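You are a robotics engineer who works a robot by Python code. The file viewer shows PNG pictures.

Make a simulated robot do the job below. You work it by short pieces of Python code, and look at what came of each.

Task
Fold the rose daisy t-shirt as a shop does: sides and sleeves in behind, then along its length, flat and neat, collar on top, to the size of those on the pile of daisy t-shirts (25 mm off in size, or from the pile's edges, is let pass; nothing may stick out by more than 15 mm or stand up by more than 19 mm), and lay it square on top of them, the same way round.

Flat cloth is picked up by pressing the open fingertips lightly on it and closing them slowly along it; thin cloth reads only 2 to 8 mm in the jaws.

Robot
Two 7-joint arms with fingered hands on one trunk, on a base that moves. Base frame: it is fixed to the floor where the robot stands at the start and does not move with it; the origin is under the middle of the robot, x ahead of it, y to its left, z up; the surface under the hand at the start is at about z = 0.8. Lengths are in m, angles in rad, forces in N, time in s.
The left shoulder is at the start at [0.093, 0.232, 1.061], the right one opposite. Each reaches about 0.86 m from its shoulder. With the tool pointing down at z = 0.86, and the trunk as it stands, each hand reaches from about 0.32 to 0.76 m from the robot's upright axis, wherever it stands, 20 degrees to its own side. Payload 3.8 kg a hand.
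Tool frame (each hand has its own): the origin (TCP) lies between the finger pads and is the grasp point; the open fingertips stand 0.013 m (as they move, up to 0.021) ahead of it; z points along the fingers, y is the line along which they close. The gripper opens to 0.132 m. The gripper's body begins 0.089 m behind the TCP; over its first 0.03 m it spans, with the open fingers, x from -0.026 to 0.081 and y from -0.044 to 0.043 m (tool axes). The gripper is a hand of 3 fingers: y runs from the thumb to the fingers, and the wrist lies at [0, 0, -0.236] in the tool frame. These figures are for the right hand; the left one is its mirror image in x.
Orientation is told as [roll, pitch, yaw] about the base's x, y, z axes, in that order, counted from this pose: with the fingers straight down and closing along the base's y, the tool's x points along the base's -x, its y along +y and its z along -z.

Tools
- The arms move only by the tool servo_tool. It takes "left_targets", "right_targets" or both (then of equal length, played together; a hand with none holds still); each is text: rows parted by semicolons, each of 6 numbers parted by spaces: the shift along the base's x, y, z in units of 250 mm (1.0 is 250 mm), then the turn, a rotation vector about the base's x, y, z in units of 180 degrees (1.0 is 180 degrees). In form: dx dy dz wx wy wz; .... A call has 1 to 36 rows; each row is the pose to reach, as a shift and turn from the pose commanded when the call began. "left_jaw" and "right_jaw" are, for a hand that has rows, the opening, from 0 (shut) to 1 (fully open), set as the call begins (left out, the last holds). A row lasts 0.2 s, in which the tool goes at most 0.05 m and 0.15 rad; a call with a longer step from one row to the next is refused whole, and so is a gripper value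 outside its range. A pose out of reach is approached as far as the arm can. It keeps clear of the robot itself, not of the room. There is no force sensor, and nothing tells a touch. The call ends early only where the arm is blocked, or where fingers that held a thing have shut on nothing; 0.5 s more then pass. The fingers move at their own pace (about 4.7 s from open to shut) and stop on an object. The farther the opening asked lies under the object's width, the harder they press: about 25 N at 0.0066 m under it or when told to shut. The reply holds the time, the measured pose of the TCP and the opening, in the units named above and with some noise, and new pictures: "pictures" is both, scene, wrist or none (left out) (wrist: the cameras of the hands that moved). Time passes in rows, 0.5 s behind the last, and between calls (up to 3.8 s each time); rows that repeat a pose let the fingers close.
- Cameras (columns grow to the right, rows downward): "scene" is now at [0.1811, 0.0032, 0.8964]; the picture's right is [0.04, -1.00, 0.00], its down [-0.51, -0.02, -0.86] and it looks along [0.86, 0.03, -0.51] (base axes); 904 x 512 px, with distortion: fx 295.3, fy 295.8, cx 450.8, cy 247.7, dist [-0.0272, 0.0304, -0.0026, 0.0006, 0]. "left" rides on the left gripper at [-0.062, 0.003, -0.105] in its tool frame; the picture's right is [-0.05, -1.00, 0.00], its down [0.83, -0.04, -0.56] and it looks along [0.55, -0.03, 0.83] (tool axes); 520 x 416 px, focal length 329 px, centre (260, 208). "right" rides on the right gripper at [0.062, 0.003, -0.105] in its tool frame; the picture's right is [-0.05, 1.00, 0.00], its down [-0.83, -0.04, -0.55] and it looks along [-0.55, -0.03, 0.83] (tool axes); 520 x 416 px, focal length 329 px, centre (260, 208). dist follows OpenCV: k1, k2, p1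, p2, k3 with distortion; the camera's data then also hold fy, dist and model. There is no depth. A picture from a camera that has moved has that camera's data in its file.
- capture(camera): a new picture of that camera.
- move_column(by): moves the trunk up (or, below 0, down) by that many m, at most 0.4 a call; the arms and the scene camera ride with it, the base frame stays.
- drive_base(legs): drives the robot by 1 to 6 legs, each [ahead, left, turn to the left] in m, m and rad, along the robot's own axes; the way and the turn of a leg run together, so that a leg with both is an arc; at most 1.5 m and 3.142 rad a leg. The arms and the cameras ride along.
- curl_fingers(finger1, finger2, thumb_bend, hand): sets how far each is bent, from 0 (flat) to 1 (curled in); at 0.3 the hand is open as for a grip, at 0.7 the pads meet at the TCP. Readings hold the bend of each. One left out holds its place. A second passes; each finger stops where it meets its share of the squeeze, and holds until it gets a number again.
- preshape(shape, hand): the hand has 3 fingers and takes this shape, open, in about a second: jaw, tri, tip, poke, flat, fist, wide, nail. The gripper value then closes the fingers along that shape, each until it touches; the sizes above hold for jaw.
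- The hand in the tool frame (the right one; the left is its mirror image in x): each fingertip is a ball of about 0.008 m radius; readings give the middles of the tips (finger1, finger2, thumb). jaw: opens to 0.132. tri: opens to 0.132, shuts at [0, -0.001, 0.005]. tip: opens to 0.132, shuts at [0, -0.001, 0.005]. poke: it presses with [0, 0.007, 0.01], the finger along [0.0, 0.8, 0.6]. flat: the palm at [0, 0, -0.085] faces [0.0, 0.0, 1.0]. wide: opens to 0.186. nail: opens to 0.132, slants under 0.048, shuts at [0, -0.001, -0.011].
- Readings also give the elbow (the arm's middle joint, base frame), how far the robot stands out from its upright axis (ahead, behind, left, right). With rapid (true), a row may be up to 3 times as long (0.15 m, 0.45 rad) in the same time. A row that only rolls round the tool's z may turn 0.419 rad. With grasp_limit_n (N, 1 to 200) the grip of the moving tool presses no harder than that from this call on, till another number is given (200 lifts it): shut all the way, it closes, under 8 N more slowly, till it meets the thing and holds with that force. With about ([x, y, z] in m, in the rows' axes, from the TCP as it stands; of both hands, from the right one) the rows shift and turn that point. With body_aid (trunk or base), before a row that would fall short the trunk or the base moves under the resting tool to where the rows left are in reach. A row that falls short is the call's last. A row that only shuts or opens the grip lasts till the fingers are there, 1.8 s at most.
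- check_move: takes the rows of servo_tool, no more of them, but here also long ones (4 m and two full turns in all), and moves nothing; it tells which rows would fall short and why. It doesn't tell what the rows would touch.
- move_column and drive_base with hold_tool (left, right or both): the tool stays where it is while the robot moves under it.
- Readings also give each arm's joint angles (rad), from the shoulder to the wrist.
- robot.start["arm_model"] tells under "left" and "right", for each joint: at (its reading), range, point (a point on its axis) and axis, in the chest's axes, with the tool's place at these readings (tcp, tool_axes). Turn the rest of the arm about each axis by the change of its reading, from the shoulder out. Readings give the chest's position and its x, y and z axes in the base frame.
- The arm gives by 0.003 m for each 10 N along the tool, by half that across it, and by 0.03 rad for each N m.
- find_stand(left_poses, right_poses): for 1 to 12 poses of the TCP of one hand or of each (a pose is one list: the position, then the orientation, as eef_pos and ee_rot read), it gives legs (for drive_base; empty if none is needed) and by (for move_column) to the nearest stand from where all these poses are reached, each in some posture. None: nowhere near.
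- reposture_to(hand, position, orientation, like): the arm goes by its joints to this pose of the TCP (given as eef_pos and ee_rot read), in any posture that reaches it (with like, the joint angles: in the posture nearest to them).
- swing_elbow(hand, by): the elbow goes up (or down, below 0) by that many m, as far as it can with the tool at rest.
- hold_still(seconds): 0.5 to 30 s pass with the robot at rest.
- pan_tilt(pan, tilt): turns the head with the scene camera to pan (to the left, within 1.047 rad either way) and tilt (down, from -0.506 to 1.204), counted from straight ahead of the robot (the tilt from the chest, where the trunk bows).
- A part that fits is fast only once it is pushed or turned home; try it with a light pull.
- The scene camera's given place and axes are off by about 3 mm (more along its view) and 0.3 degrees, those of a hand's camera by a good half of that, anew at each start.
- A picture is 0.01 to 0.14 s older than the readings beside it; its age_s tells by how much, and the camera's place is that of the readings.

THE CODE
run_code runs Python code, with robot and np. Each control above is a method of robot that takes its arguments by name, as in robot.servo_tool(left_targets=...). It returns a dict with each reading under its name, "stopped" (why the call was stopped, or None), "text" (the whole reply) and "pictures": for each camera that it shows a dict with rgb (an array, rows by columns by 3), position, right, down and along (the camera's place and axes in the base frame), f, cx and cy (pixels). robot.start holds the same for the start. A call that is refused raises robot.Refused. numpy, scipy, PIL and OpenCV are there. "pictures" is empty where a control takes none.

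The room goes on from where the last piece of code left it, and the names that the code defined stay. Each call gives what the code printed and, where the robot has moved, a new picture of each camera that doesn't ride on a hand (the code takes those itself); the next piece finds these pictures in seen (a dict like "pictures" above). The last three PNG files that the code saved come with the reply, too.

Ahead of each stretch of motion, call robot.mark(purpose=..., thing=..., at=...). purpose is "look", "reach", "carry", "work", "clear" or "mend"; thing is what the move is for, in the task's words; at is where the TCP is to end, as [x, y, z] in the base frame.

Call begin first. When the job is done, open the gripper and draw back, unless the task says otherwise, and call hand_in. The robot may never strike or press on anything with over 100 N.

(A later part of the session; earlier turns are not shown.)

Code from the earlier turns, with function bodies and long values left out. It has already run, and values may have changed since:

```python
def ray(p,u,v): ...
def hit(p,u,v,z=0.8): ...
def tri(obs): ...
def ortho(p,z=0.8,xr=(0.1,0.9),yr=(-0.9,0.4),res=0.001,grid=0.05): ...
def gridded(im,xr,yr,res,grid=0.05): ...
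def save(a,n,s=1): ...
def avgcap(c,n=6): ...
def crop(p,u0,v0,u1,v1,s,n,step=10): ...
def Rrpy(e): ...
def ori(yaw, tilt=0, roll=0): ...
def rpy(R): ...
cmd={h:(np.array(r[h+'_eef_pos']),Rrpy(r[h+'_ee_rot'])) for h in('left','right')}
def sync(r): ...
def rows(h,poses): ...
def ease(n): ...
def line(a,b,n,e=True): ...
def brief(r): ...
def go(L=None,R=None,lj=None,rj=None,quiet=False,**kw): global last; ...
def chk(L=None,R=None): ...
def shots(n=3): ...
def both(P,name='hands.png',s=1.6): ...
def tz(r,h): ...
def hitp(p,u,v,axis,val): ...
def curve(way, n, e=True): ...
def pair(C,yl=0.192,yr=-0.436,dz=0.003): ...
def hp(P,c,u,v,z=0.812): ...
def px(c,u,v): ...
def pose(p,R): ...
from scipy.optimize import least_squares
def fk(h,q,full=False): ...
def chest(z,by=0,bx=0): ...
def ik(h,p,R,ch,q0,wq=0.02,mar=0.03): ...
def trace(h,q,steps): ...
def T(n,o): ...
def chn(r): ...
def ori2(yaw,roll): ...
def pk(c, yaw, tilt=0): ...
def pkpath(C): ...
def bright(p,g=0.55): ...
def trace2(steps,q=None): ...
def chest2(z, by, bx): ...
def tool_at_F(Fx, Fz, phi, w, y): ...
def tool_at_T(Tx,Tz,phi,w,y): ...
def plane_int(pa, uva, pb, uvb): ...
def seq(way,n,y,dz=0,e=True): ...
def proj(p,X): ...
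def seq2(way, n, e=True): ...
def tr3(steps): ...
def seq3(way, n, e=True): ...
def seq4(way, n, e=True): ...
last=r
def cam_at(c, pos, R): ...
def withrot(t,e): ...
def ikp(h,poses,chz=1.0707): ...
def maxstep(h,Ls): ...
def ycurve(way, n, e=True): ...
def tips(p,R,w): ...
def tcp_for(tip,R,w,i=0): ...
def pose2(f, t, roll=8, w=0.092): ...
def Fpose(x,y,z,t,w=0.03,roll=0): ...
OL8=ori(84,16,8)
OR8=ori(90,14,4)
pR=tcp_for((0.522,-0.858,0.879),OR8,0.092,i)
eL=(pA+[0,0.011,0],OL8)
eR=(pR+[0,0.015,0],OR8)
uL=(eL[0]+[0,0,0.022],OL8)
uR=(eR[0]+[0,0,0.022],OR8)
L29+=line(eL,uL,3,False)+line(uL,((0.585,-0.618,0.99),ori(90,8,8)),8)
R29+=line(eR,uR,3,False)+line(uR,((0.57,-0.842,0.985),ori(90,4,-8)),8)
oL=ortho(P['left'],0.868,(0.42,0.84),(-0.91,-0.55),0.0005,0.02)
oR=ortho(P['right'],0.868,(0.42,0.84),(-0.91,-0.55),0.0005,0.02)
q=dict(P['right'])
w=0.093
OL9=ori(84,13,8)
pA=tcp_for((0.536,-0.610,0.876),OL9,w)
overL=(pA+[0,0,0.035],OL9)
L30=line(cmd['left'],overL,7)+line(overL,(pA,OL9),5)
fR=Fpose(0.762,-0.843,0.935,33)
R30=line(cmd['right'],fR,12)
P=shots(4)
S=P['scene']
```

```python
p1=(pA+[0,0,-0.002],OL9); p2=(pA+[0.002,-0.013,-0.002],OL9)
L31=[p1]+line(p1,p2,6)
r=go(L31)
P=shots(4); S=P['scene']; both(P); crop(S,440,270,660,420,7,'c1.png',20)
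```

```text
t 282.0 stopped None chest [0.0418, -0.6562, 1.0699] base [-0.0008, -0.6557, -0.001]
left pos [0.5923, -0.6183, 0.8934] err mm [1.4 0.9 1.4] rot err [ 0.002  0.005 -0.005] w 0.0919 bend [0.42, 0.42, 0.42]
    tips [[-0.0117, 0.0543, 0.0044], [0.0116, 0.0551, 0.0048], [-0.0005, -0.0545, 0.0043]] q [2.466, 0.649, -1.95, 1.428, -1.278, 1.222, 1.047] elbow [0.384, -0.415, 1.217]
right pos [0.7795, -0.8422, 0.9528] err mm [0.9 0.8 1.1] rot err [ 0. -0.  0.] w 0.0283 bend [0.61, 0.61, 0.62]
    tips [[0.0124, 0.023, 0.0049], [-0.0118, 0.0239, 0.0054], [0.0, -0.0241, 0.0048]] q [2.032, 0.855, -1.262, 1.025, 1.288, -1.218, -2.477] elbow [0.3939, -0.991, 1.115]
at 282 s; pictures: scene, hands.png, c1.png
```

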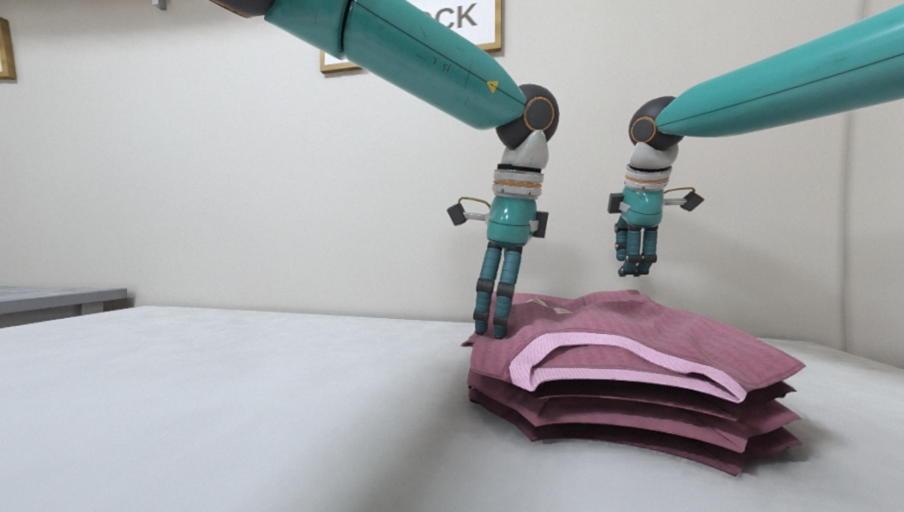

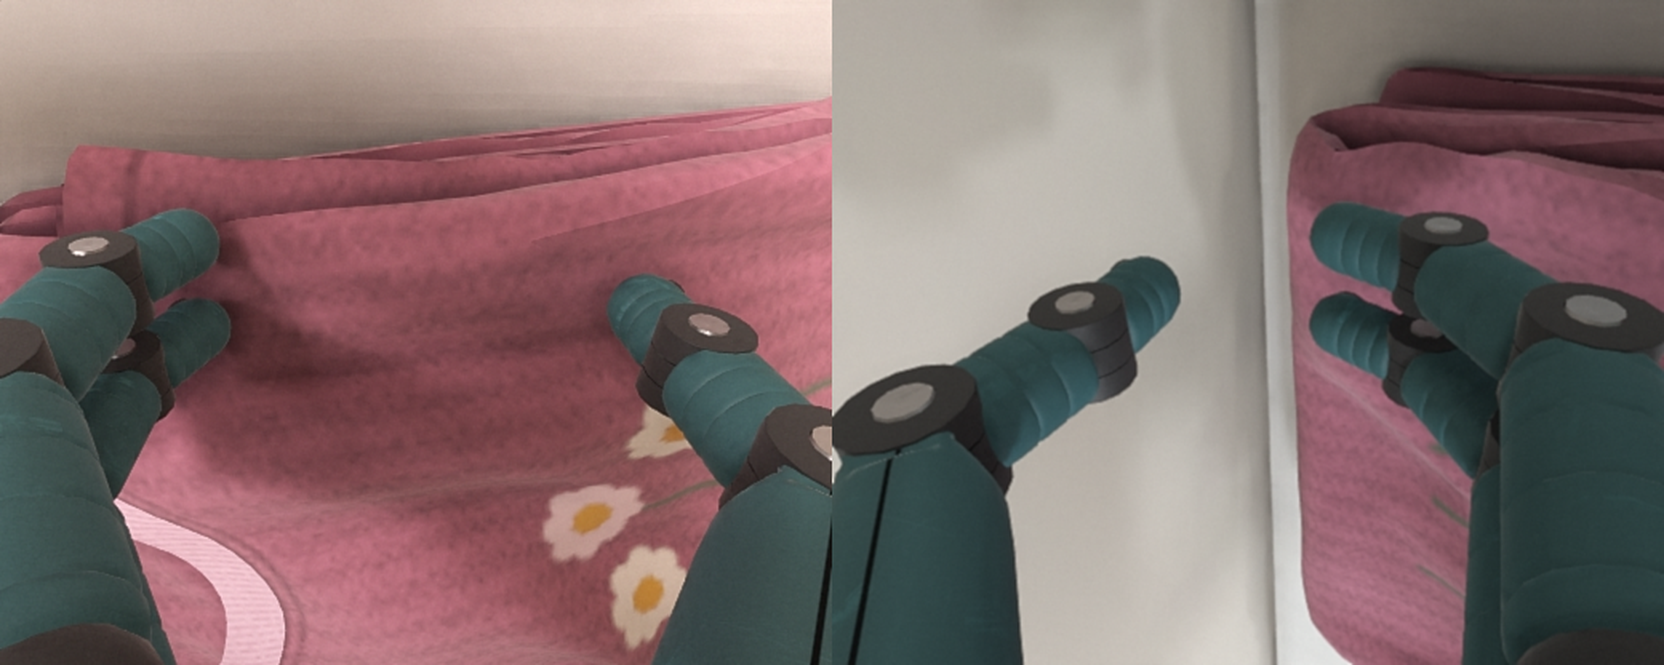

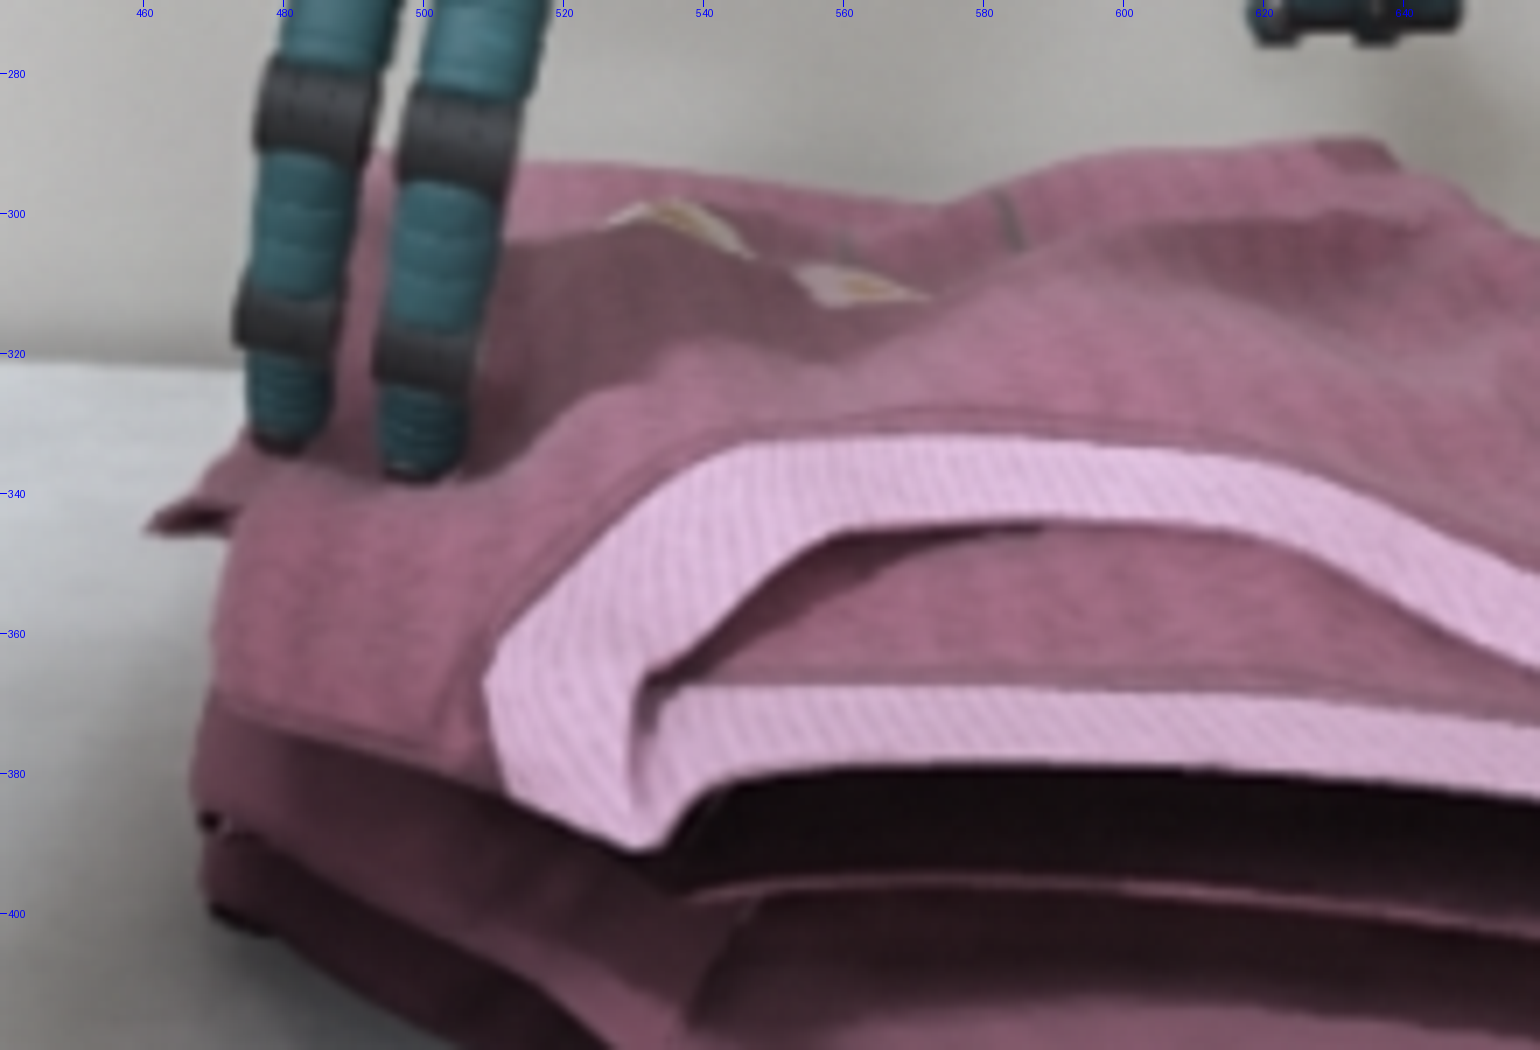

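```python
def pose3(f,t,roll=8,w=0.093):
    def res(v):
        R=ori(v[3],v[4],roll); a=tips(v[:3],R,w); d=np.array(t)-np.array(f); d/=np.linalg.norm(d); e=a[2]-a[0]; e/=np.linalg.norm(e)
        return np.r_[a[0]-f,(e-d)*0.1]
    s=least_squares(res,[*((np.array(f)+t)/2),105,0]); return s.x[:3],ori(s.x[3],s.x[4],roll),s.x[3:]
a=pose3((0.538,-0.610,0.8735),(0.636,-0.559,0.866)); print(a[0],a[2],[t.round(4) for t in tips(a[0],a[1],0.093)])
up=(cmd['left'][0]+[0,0.002,0.028],cmd['left'][1]); over=(a[0]+[0,0,0.032],a[1])
e=(a[0]+[0.001,-0.013,0],a[1])
L32=line(cmd['left'],up,3,False)+line(up,over,6,False)+line(over,a[:2],5)+line(a[:2],e,6)
print(maxstep('left',L32)); chk(L32)
print([np.round(min(t[2] for t in tips(p,R,0.093)),3) for p,R in L32])
```

```text
[ 0.58515259 -0.57979051  0.87530831] [110.30549714  -9.00931136] [array([ 0.538 , -0.61  ,  0.8735]), array([ 0.5298, -0.5879,  0.8779]), array([ 0.6359, -0.559 ,  0.866 ])]
(np.float64(0.009357112565078877), np.float64(0.09940672526725468))
every row is in reach
left fingertips at the last pose, as now bent (base frame): [[0.532, -0.601, 0.877], [0.54, -0.624, 0.873], [0.637, -0.573, 0.865]]
[np.float64(0.883), np.float64(0.893), np.float64(0.902), np.float64(0.903), np.float64(0.903), np.float64(0.904), np.float64(0.905), np.float64(0.903), np.float64(0.898), np.float64(0.893), np.float64(0.886), np.float64(0.878), np.float64(0.871), np.float64(0.866), np.float64(0.866), np.float64(0.866), np.float64(0.866), np.float64(0.866), np.float64(0.866), np.float64(0.866)]
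at 284 s; pictures: scene
```

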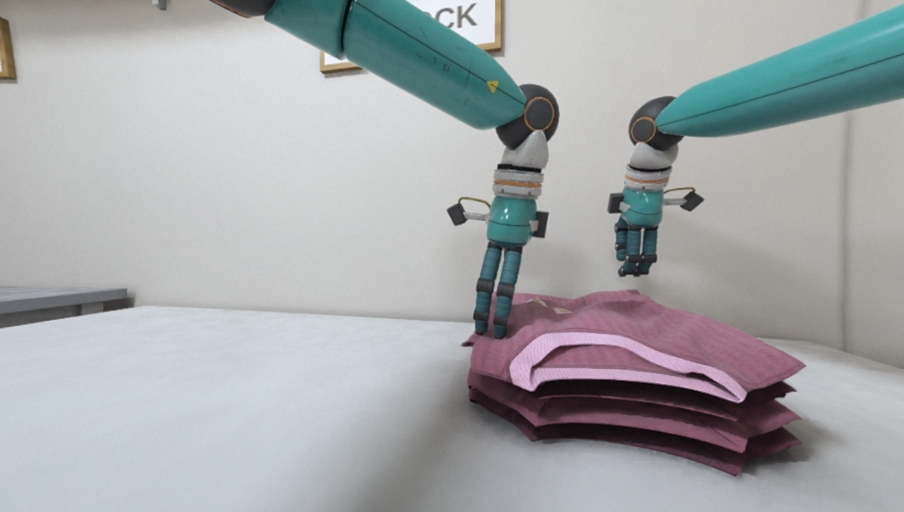

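```python
robot.mark(purpose="work",thing="rose daisy t-shirt",at=list(e[0]))
r=go(L32)
P=shots(4); S=P['scene']; both(P); crop(S,440,270,660,420,7,'c1.png',20)
```

```text
t 288.1 stopped None chest [0.0413, -0.6561, 1.0711] base [-0.0008, -0.6557, -0.001]
left pos [0.5874, -0.592, 0.8768] err mm [1.2 0.8 1.5] rot err [ 0.     0.007 -0.006] w 0.0922 bend [0.42, 0.42, 0.42]
    tips [[-0.0117, 0.0543, 0.0044], [0.0116, 0.0551, 0.0048], [-0.0005, -0.0545, 0.0043]] q [2.327, 0.543, -1.943, 0.983, -0.956, 1.524, 1.131] elbow [0.401, -0.4381, 1.1689]
right pos [0.7795, -0.8421, 0.9526] err mm [0.9 0.9 0.9] rot err [ 0. -0.  0.] w 0.0283 bend [0.61, 0.61, 0.62]
    tips [[0.0124, 0.023, 0.0049], [-0.0118, 0.0239, 0.0054], [0.0, -0.0241, 0.0048]] q [2.042, 0.857, -1.295, 1.023, 1.311, -1.203, -2.471] elbow [0.393, -0.9909, 1.12]
at 288 s; pictures: scene, hands.png, c1.png
```

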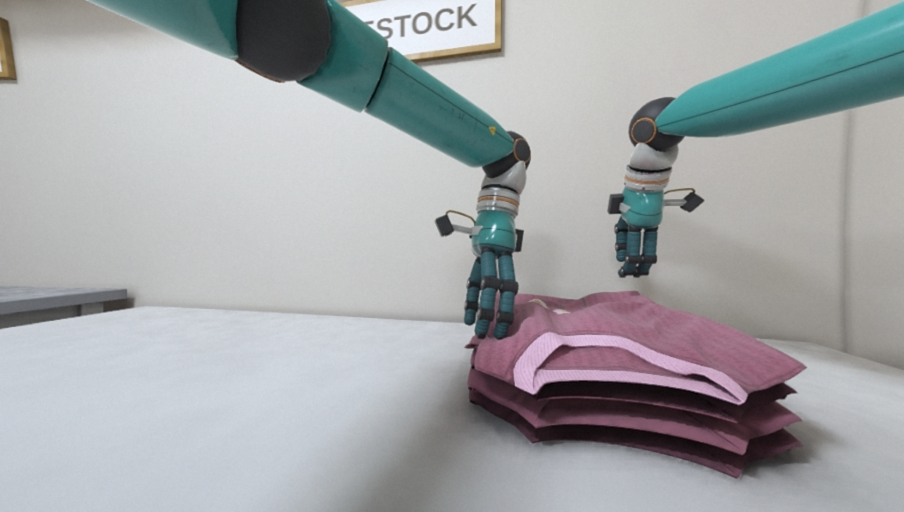

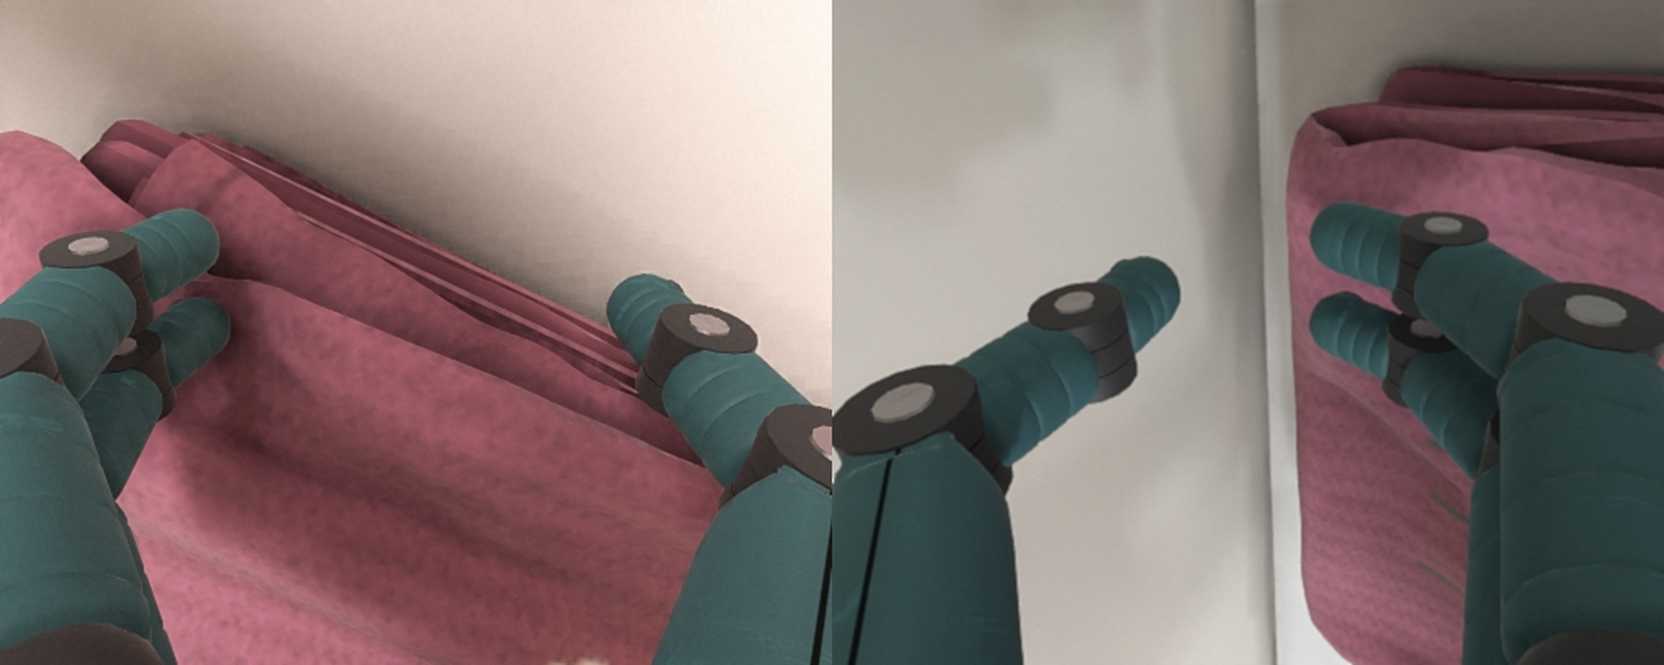

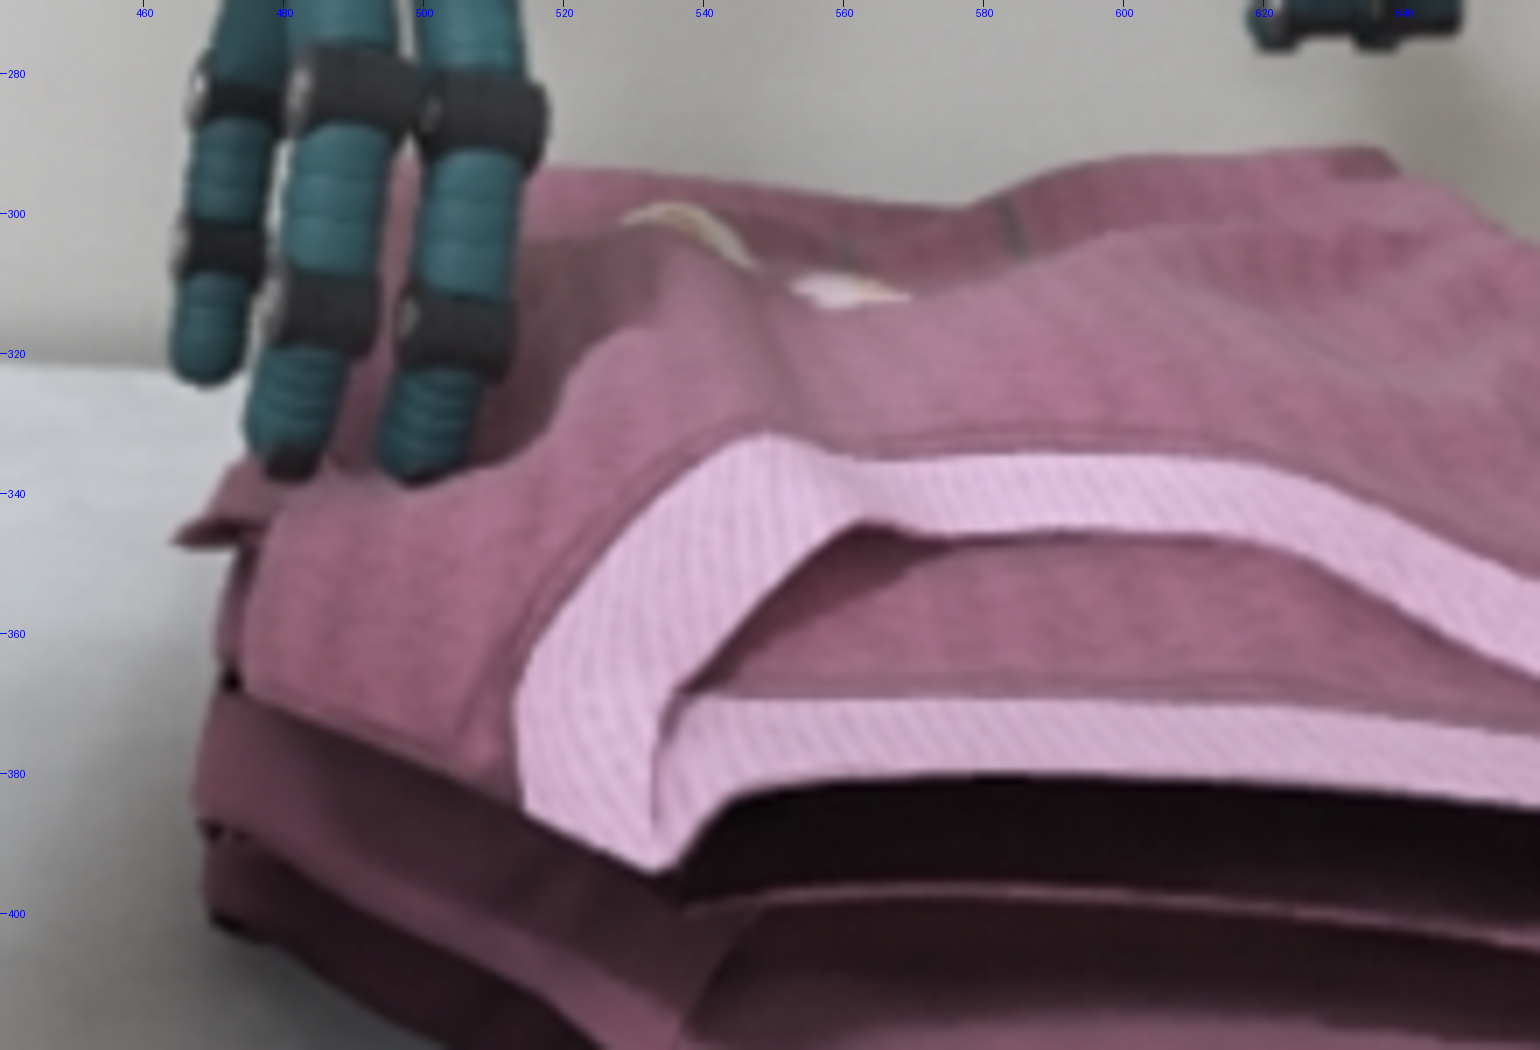

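```python
f0=tips(e[0],e[1],0.093)
b=pose3(f0[0]+[0.001,-0.010,-0.0003],f0[2]+[0,0.001,0]); print(b[2],[t.round(4) for t in tips(b[0],b[1],0.093)])
L33=line(e,b[:2],5)
r=go(L33)
P=shots(4); S=P['scene']; both(P); crop(S,440,270,660,420,7,'c1.png',20)
```

```text
[115.35232769  -9.83598519] [array([ 0.54  , -0.633 ,  0.8732]), array([ 0.5299, -0.6118,  0.878 ]), array([ 0.6331, -0.5735,  0.8663])]
t 292.9 stopped None chest [0.0413, -0.6562, 1.0712] base [-0.0008, -0.6558, -0.001]
left pos [0.5855, -0.5979, 0.8771] err mm [1.2 0.9 1.7] rot err [-0.003  0.009 -0.005] w 0.0917 bend [0.42, 0.42, 0.42]
    tips [[-0.0117, 0.0543, 0.0044], [0.0129, 0.0543, 0.004], [-0.0005, -0.0545, 0.0043]] q [2.325, 0.522, -1.946, 0.951, -0.935, 1.538, 1.211] elbow [0.401, -0.4448, 1.1672]
right pos [0.7795, -0.8422, 0.9528] err mm [0.9 0.8 1.1] rot err [ 0. -0.  0.] w 0.0283 bend [0.61, 0.61, 0.62]
    tips [[0.0124, 0.023, 0.0049], [-0.0118, 0.0239, 0.0054], [0.0, -0.0241, 0.0048]] q [2.042, 0.857, -1.295, 1.023, 1.311, -1.203, -2.471] elbow [0.393, -0.9909, 1.12]
at 293 s; pictures: scene, hands.png, c1.png
```

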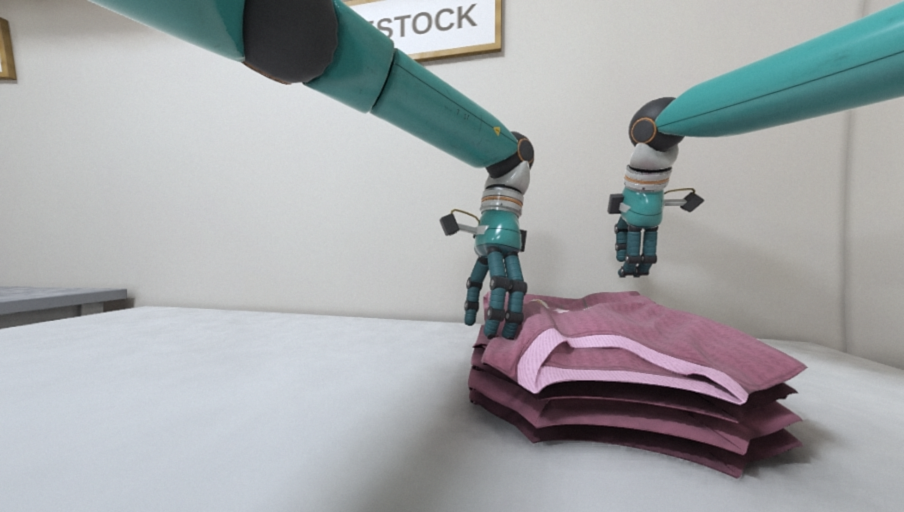

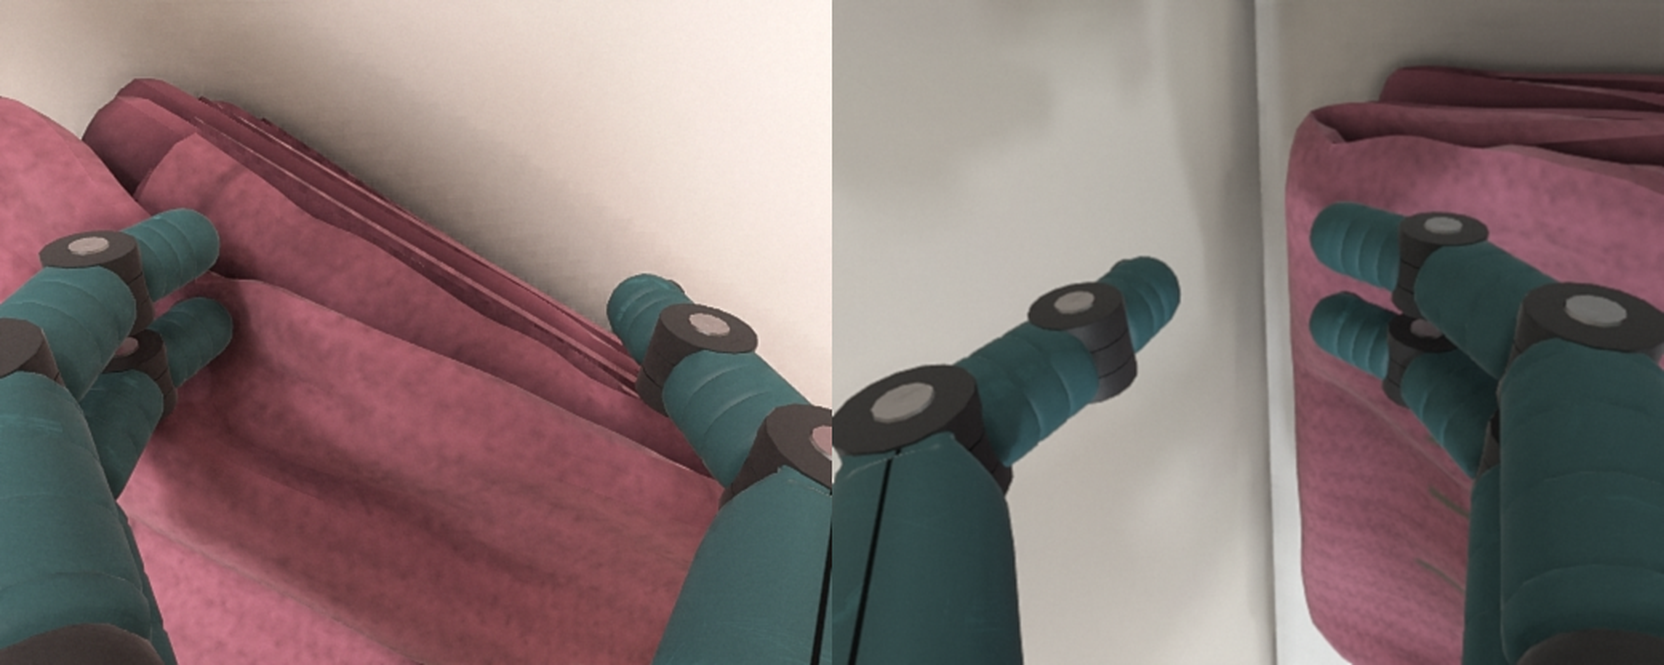

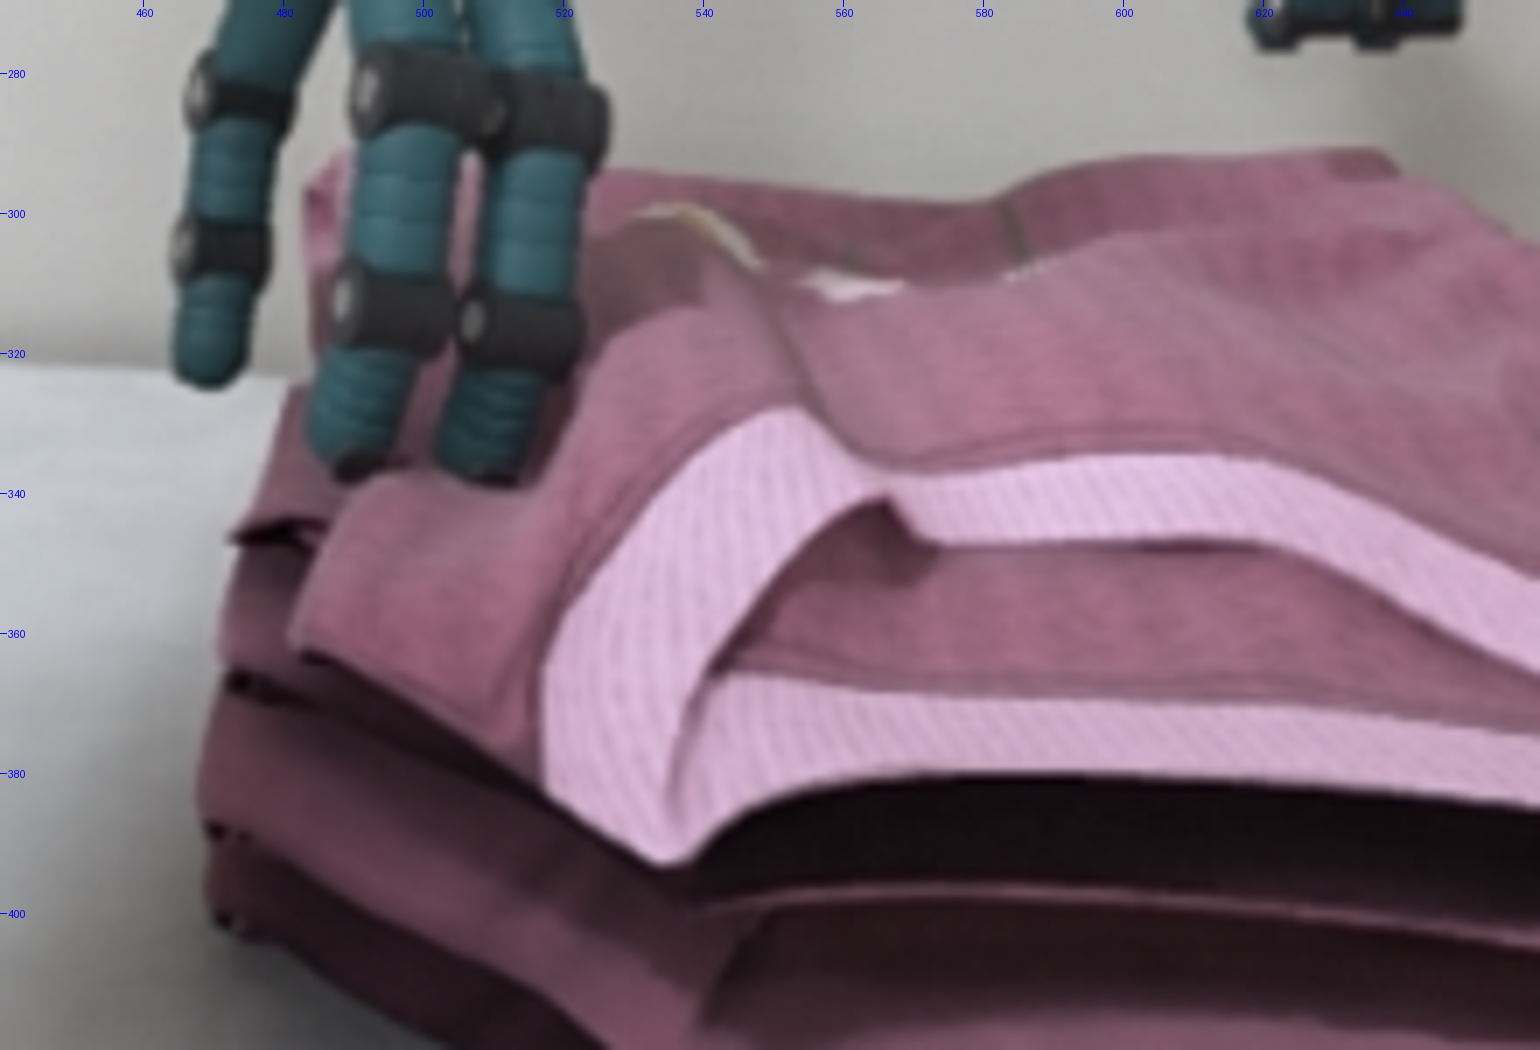

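```python
P=shots(3); S=P['scene']
both(P); crop(S,400,230,900,480,3,'sc.png',20); crop(S,440,270,660,420,7,'sc2.png')
brief(last)
```

```text
t 292.9 stopped None chest [0.0413, -0.6562, 1.0712] base [-0.0008, -0.6558, -0.001]
left pos [0.5855, -0.5979, 0.8771] err mm [1.2 0.9 1.7] rot err [-0.003  0.009 -0.005] w 0.0917 bend [0.42, 0.42, 0.42]
    tips [[-0.0117, 0.0543, 0.0044], [0.0129, 0.0543, 0.004], [-0.0005, -0.0545, 0.0043]] q [2.325, 0.522, -1.946, 0.951, -0.935, 1.538, 1.211] elbow [0.401, -0.4448, 1.1672]
right pos [0.7795, -0.8422, 0.9528] err mm [0.9 0.8 1.1] rot err [ 0. -0.  0.] w 0.0283 bend [0.61, 0.61, 0.62]
    tips [[0.0124, 0.023, 0.0049], [-0.0118, 0.0239, 0.0054], [0.0, -0.0241, 0.0048]] q [2.042, 0.857, -1.295, 1.023, 1.311, -1.203, -2.471] elbow [0.393, -0.9909, 1.12]
at 294 s; pictures: hands.png, sc.png, sc2.png
```

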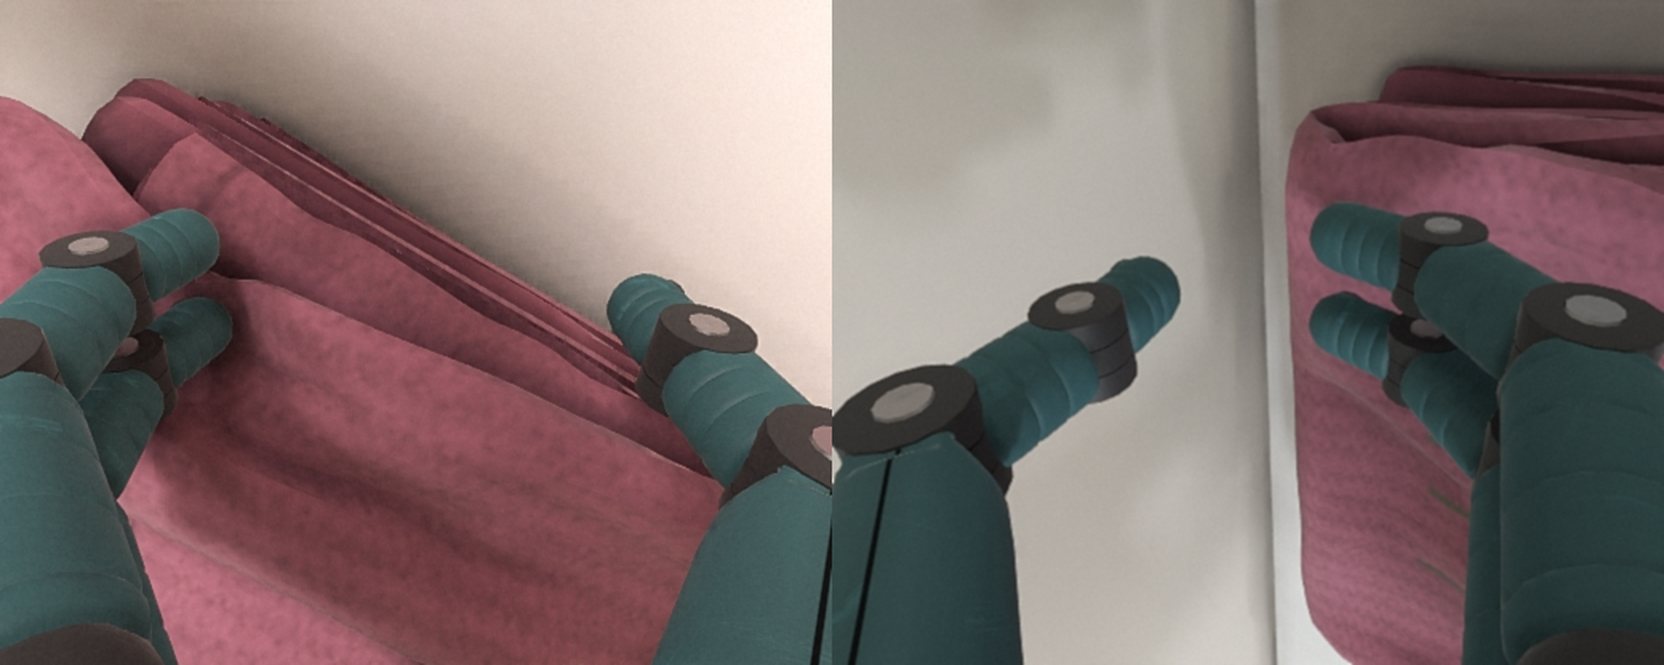

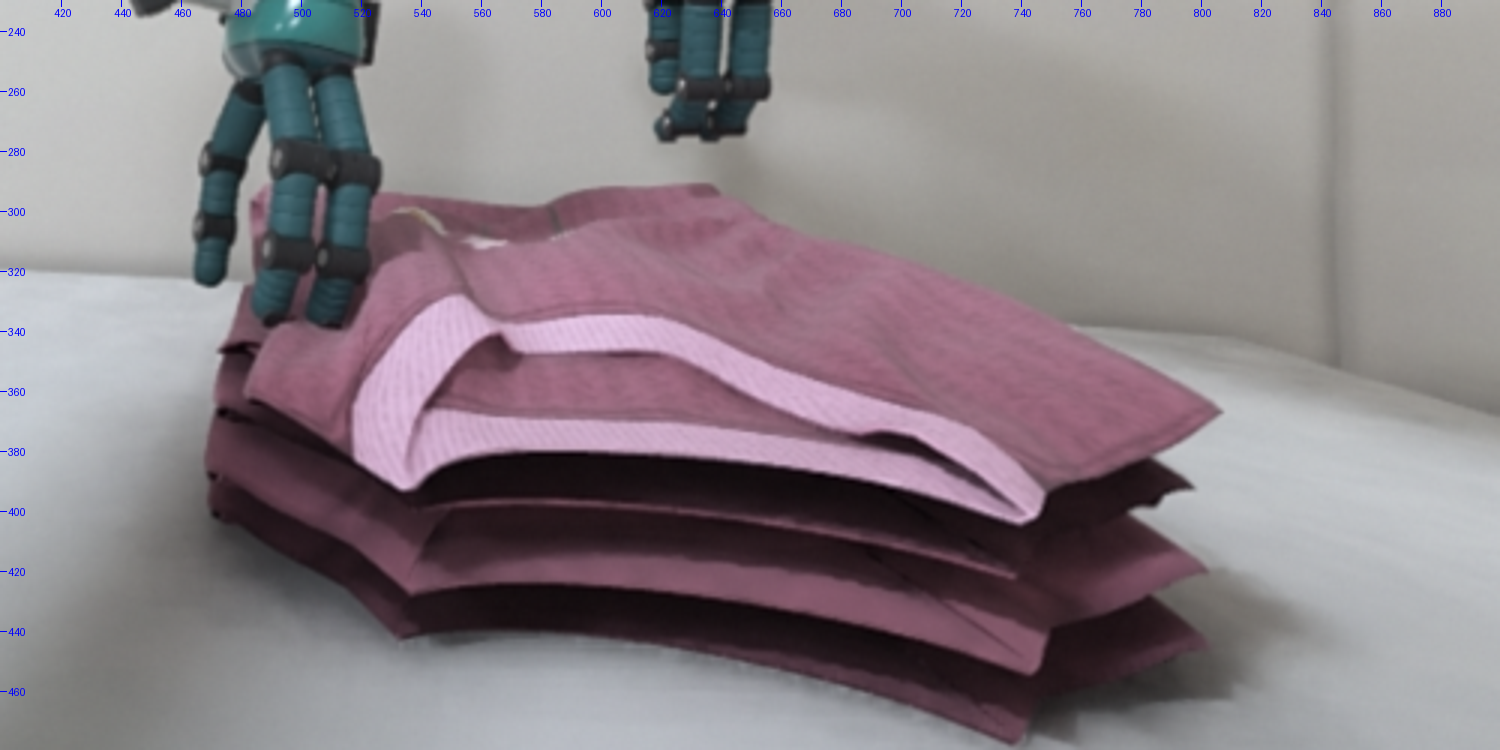

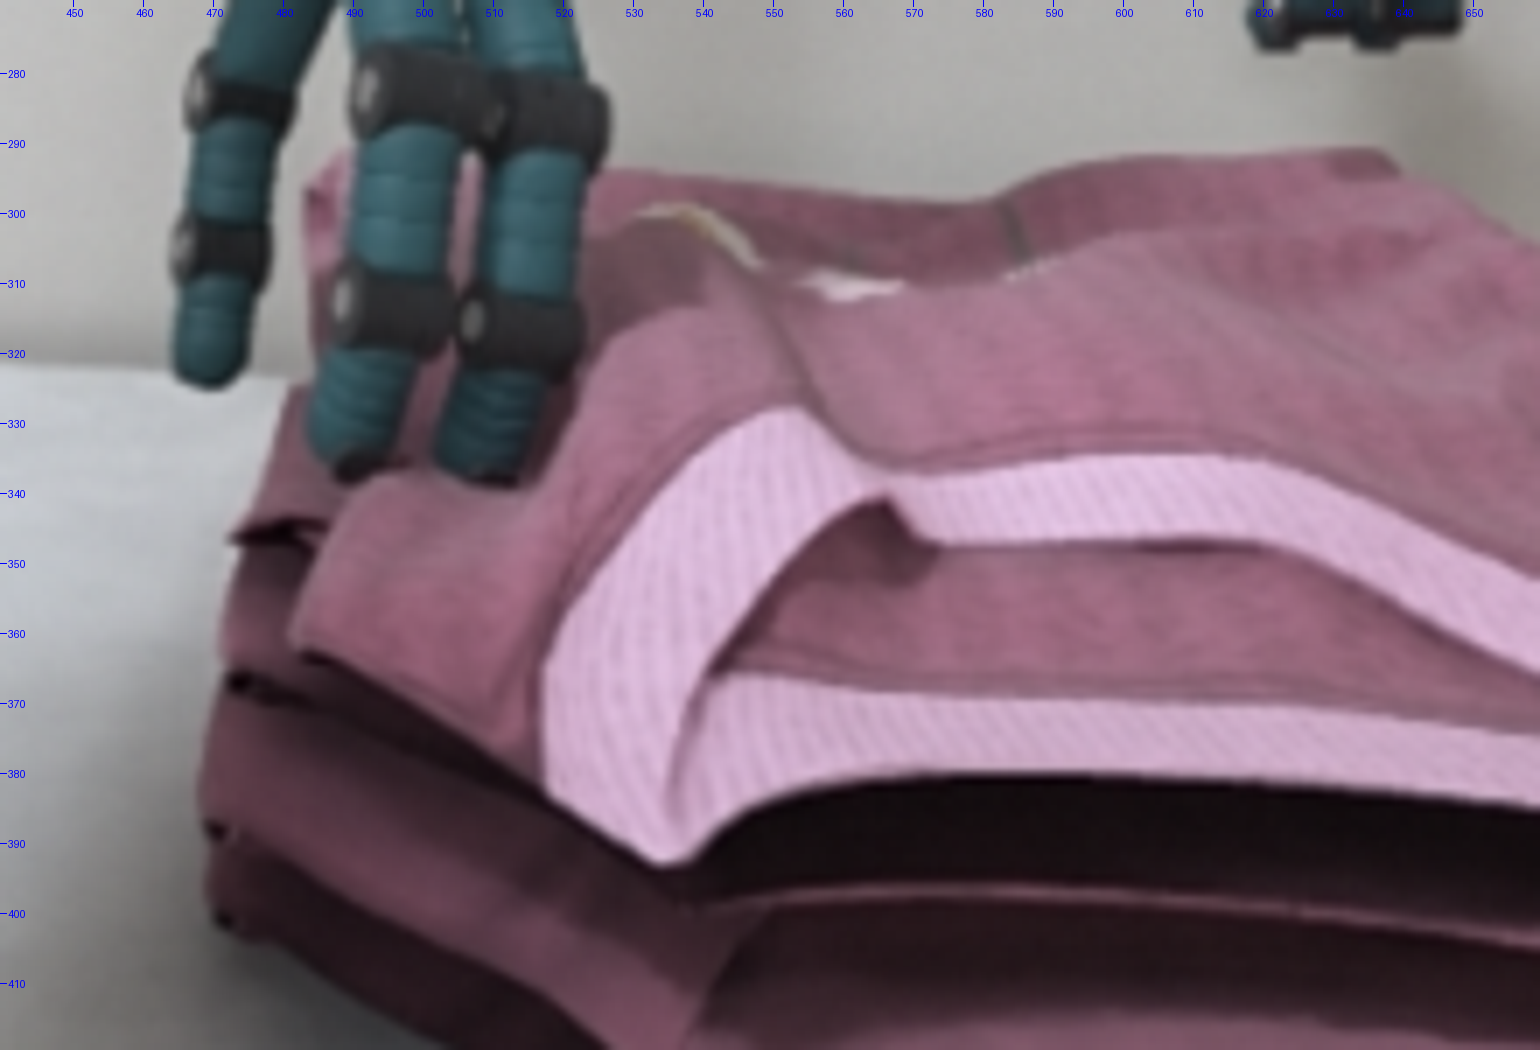

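```python
print([t.round(4) for t in tips(*cmd['left'],0.093)])
for n,(u,v),z in [('A shoulder',(131,193),0.868),('hem corner',(184,135),0.868),('pile sh',(128,80),0.853),('A edge',(245,280),0.876),('A edge2',(480,372),0.878),('A edge3',(700,470),0.88),('B edge',(330,222),0.868),('B edge2',(480,315),0.868),('B edge3',(640,405),0.868),('A top',(0,98),0.868)]:
    print(n,hp(P,'left',u,v,z))
for n,(u,v),z in [('A sh',(481.5,361),0.868),('hem',(472,346),0.866),('collar L',(534,393),0.862),('ridge',(552,328),0.893),('ridge',(552,328),0.888)]:
    print(n,hit(S,u,v,z).round(4))
save(ortho(P['left'],0.87,(0.42,0.72),(-0.76,-0.52),0.0003,0.02),'o.png')
```

```text
[array([ 0.54  , -0.633 ,  0.8732]), array([ 0.5299, -0.6118,  0.878 ]), array([ 0.6331, -0.5735,  0.8663])]
A shoulder [ 0.5135 -0.6119  0.868 ]
hem corner [ 0.5206 -0.5929  0.868 ]
pile sh [ 0.4969 -0.5919  0.853 ]
A edge [ 0.5481 -0.6139  0.876 ]
A edge2 [ 0.6067 -0.6045  0.878 ]
A edge3 [ 0.6648 -0.5982  0.88  ]
B edge [ 0.5587 -0.5937  0.868 ]
B edge2 [ 0.6012 -0.5953  0.868 ]
B edge3 [ 0.6491 -0.595   0.868 ]
A top [ 0.4795 -0.607   0.868 ]
A sh [ 0.4562 -0.6131  0.868 ]
hem [ 0.5025 -0.5983  0.866 ]
collar L [ 0.415  -0.6571  0.862 ]
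ridge [ 0.4909 -0.6804  0.893 ]
ridge [ 0.5103 -0.683   0.888 ]
at 294 s; pictures: o.png
```

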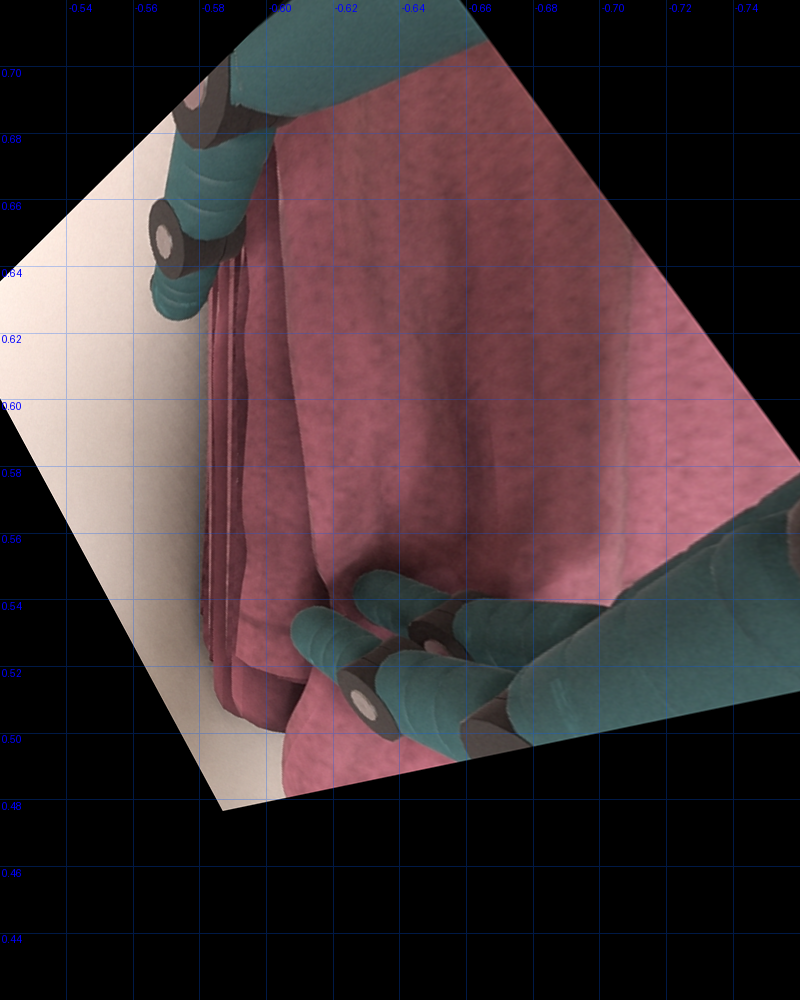

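```python
Rl=cmd['left'][1]
def Lp(x,y,z,R=None,w=0.093):
    R=Rl if R is None else R
    return (tcp_for([x,y,z],R,w),R)
path=[Lp(0.540,-0.633,0.879),Lp(0.539,-0.633,0.890),Lp(0.528,-0.632,0.898),Lp(0.508,-0.630,0.898),Lp(0.496,-0.629,0.890),Lp(0.493,-0.629,0.880),Lp(0.493,-0.629,0.874),Lp(0.493,-0.629,0.871)]
robot.mark(purpose='work',thing='rose daisy t-shirt',at=path[-1][0].round(3).tolist())
go(L=path)
P=shots(3); S=P['scene']
both(P); crop(S,440,270,660,420,7,'sc2.png')
```

```text
t 296.3 stopped None chest [0.0416, -0.6564, 1.0711] base [-0.0008, -0.6558, -0.002]
left pos [0.5385, -0.5952, 0.8737] err mm [ 1.2 -0.4  0.5] rot err [-0.001  0.005  0.001] w 0.0917 bend [0.42, 0.42, 0.42]
    tips [[-0.0117, 0.0543, 0.0044], [0.0129, 0.0543, 0.004], [-0.0005, -0.0545, 0.0043]] q [2.382, 0.642, -1.946, 1.281, -0.953, 1.433, 1.388] elbow [0.3931, -0.411, 1.1919]
right pos [0.7798, -0.8425, 0.9526] err mm [1.2 0.5 0.9] rot err [-0.     0.002  0.   ] w 0.0283 bend [0.61, 0.61, 0.62]
    tips [[0.0124, 0.023, 0.0049], [-0.0118, 0.0239, 0.0054], [0.0, -0.0241, 0.0048]] q [2.042, 0.859, -1.295, 1.023, 1.311, -1.203, -2.471] elbow [0.393, -0.9909, 1.12]
at 297 s; pictures: scene, hands.png, sc2.png
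```

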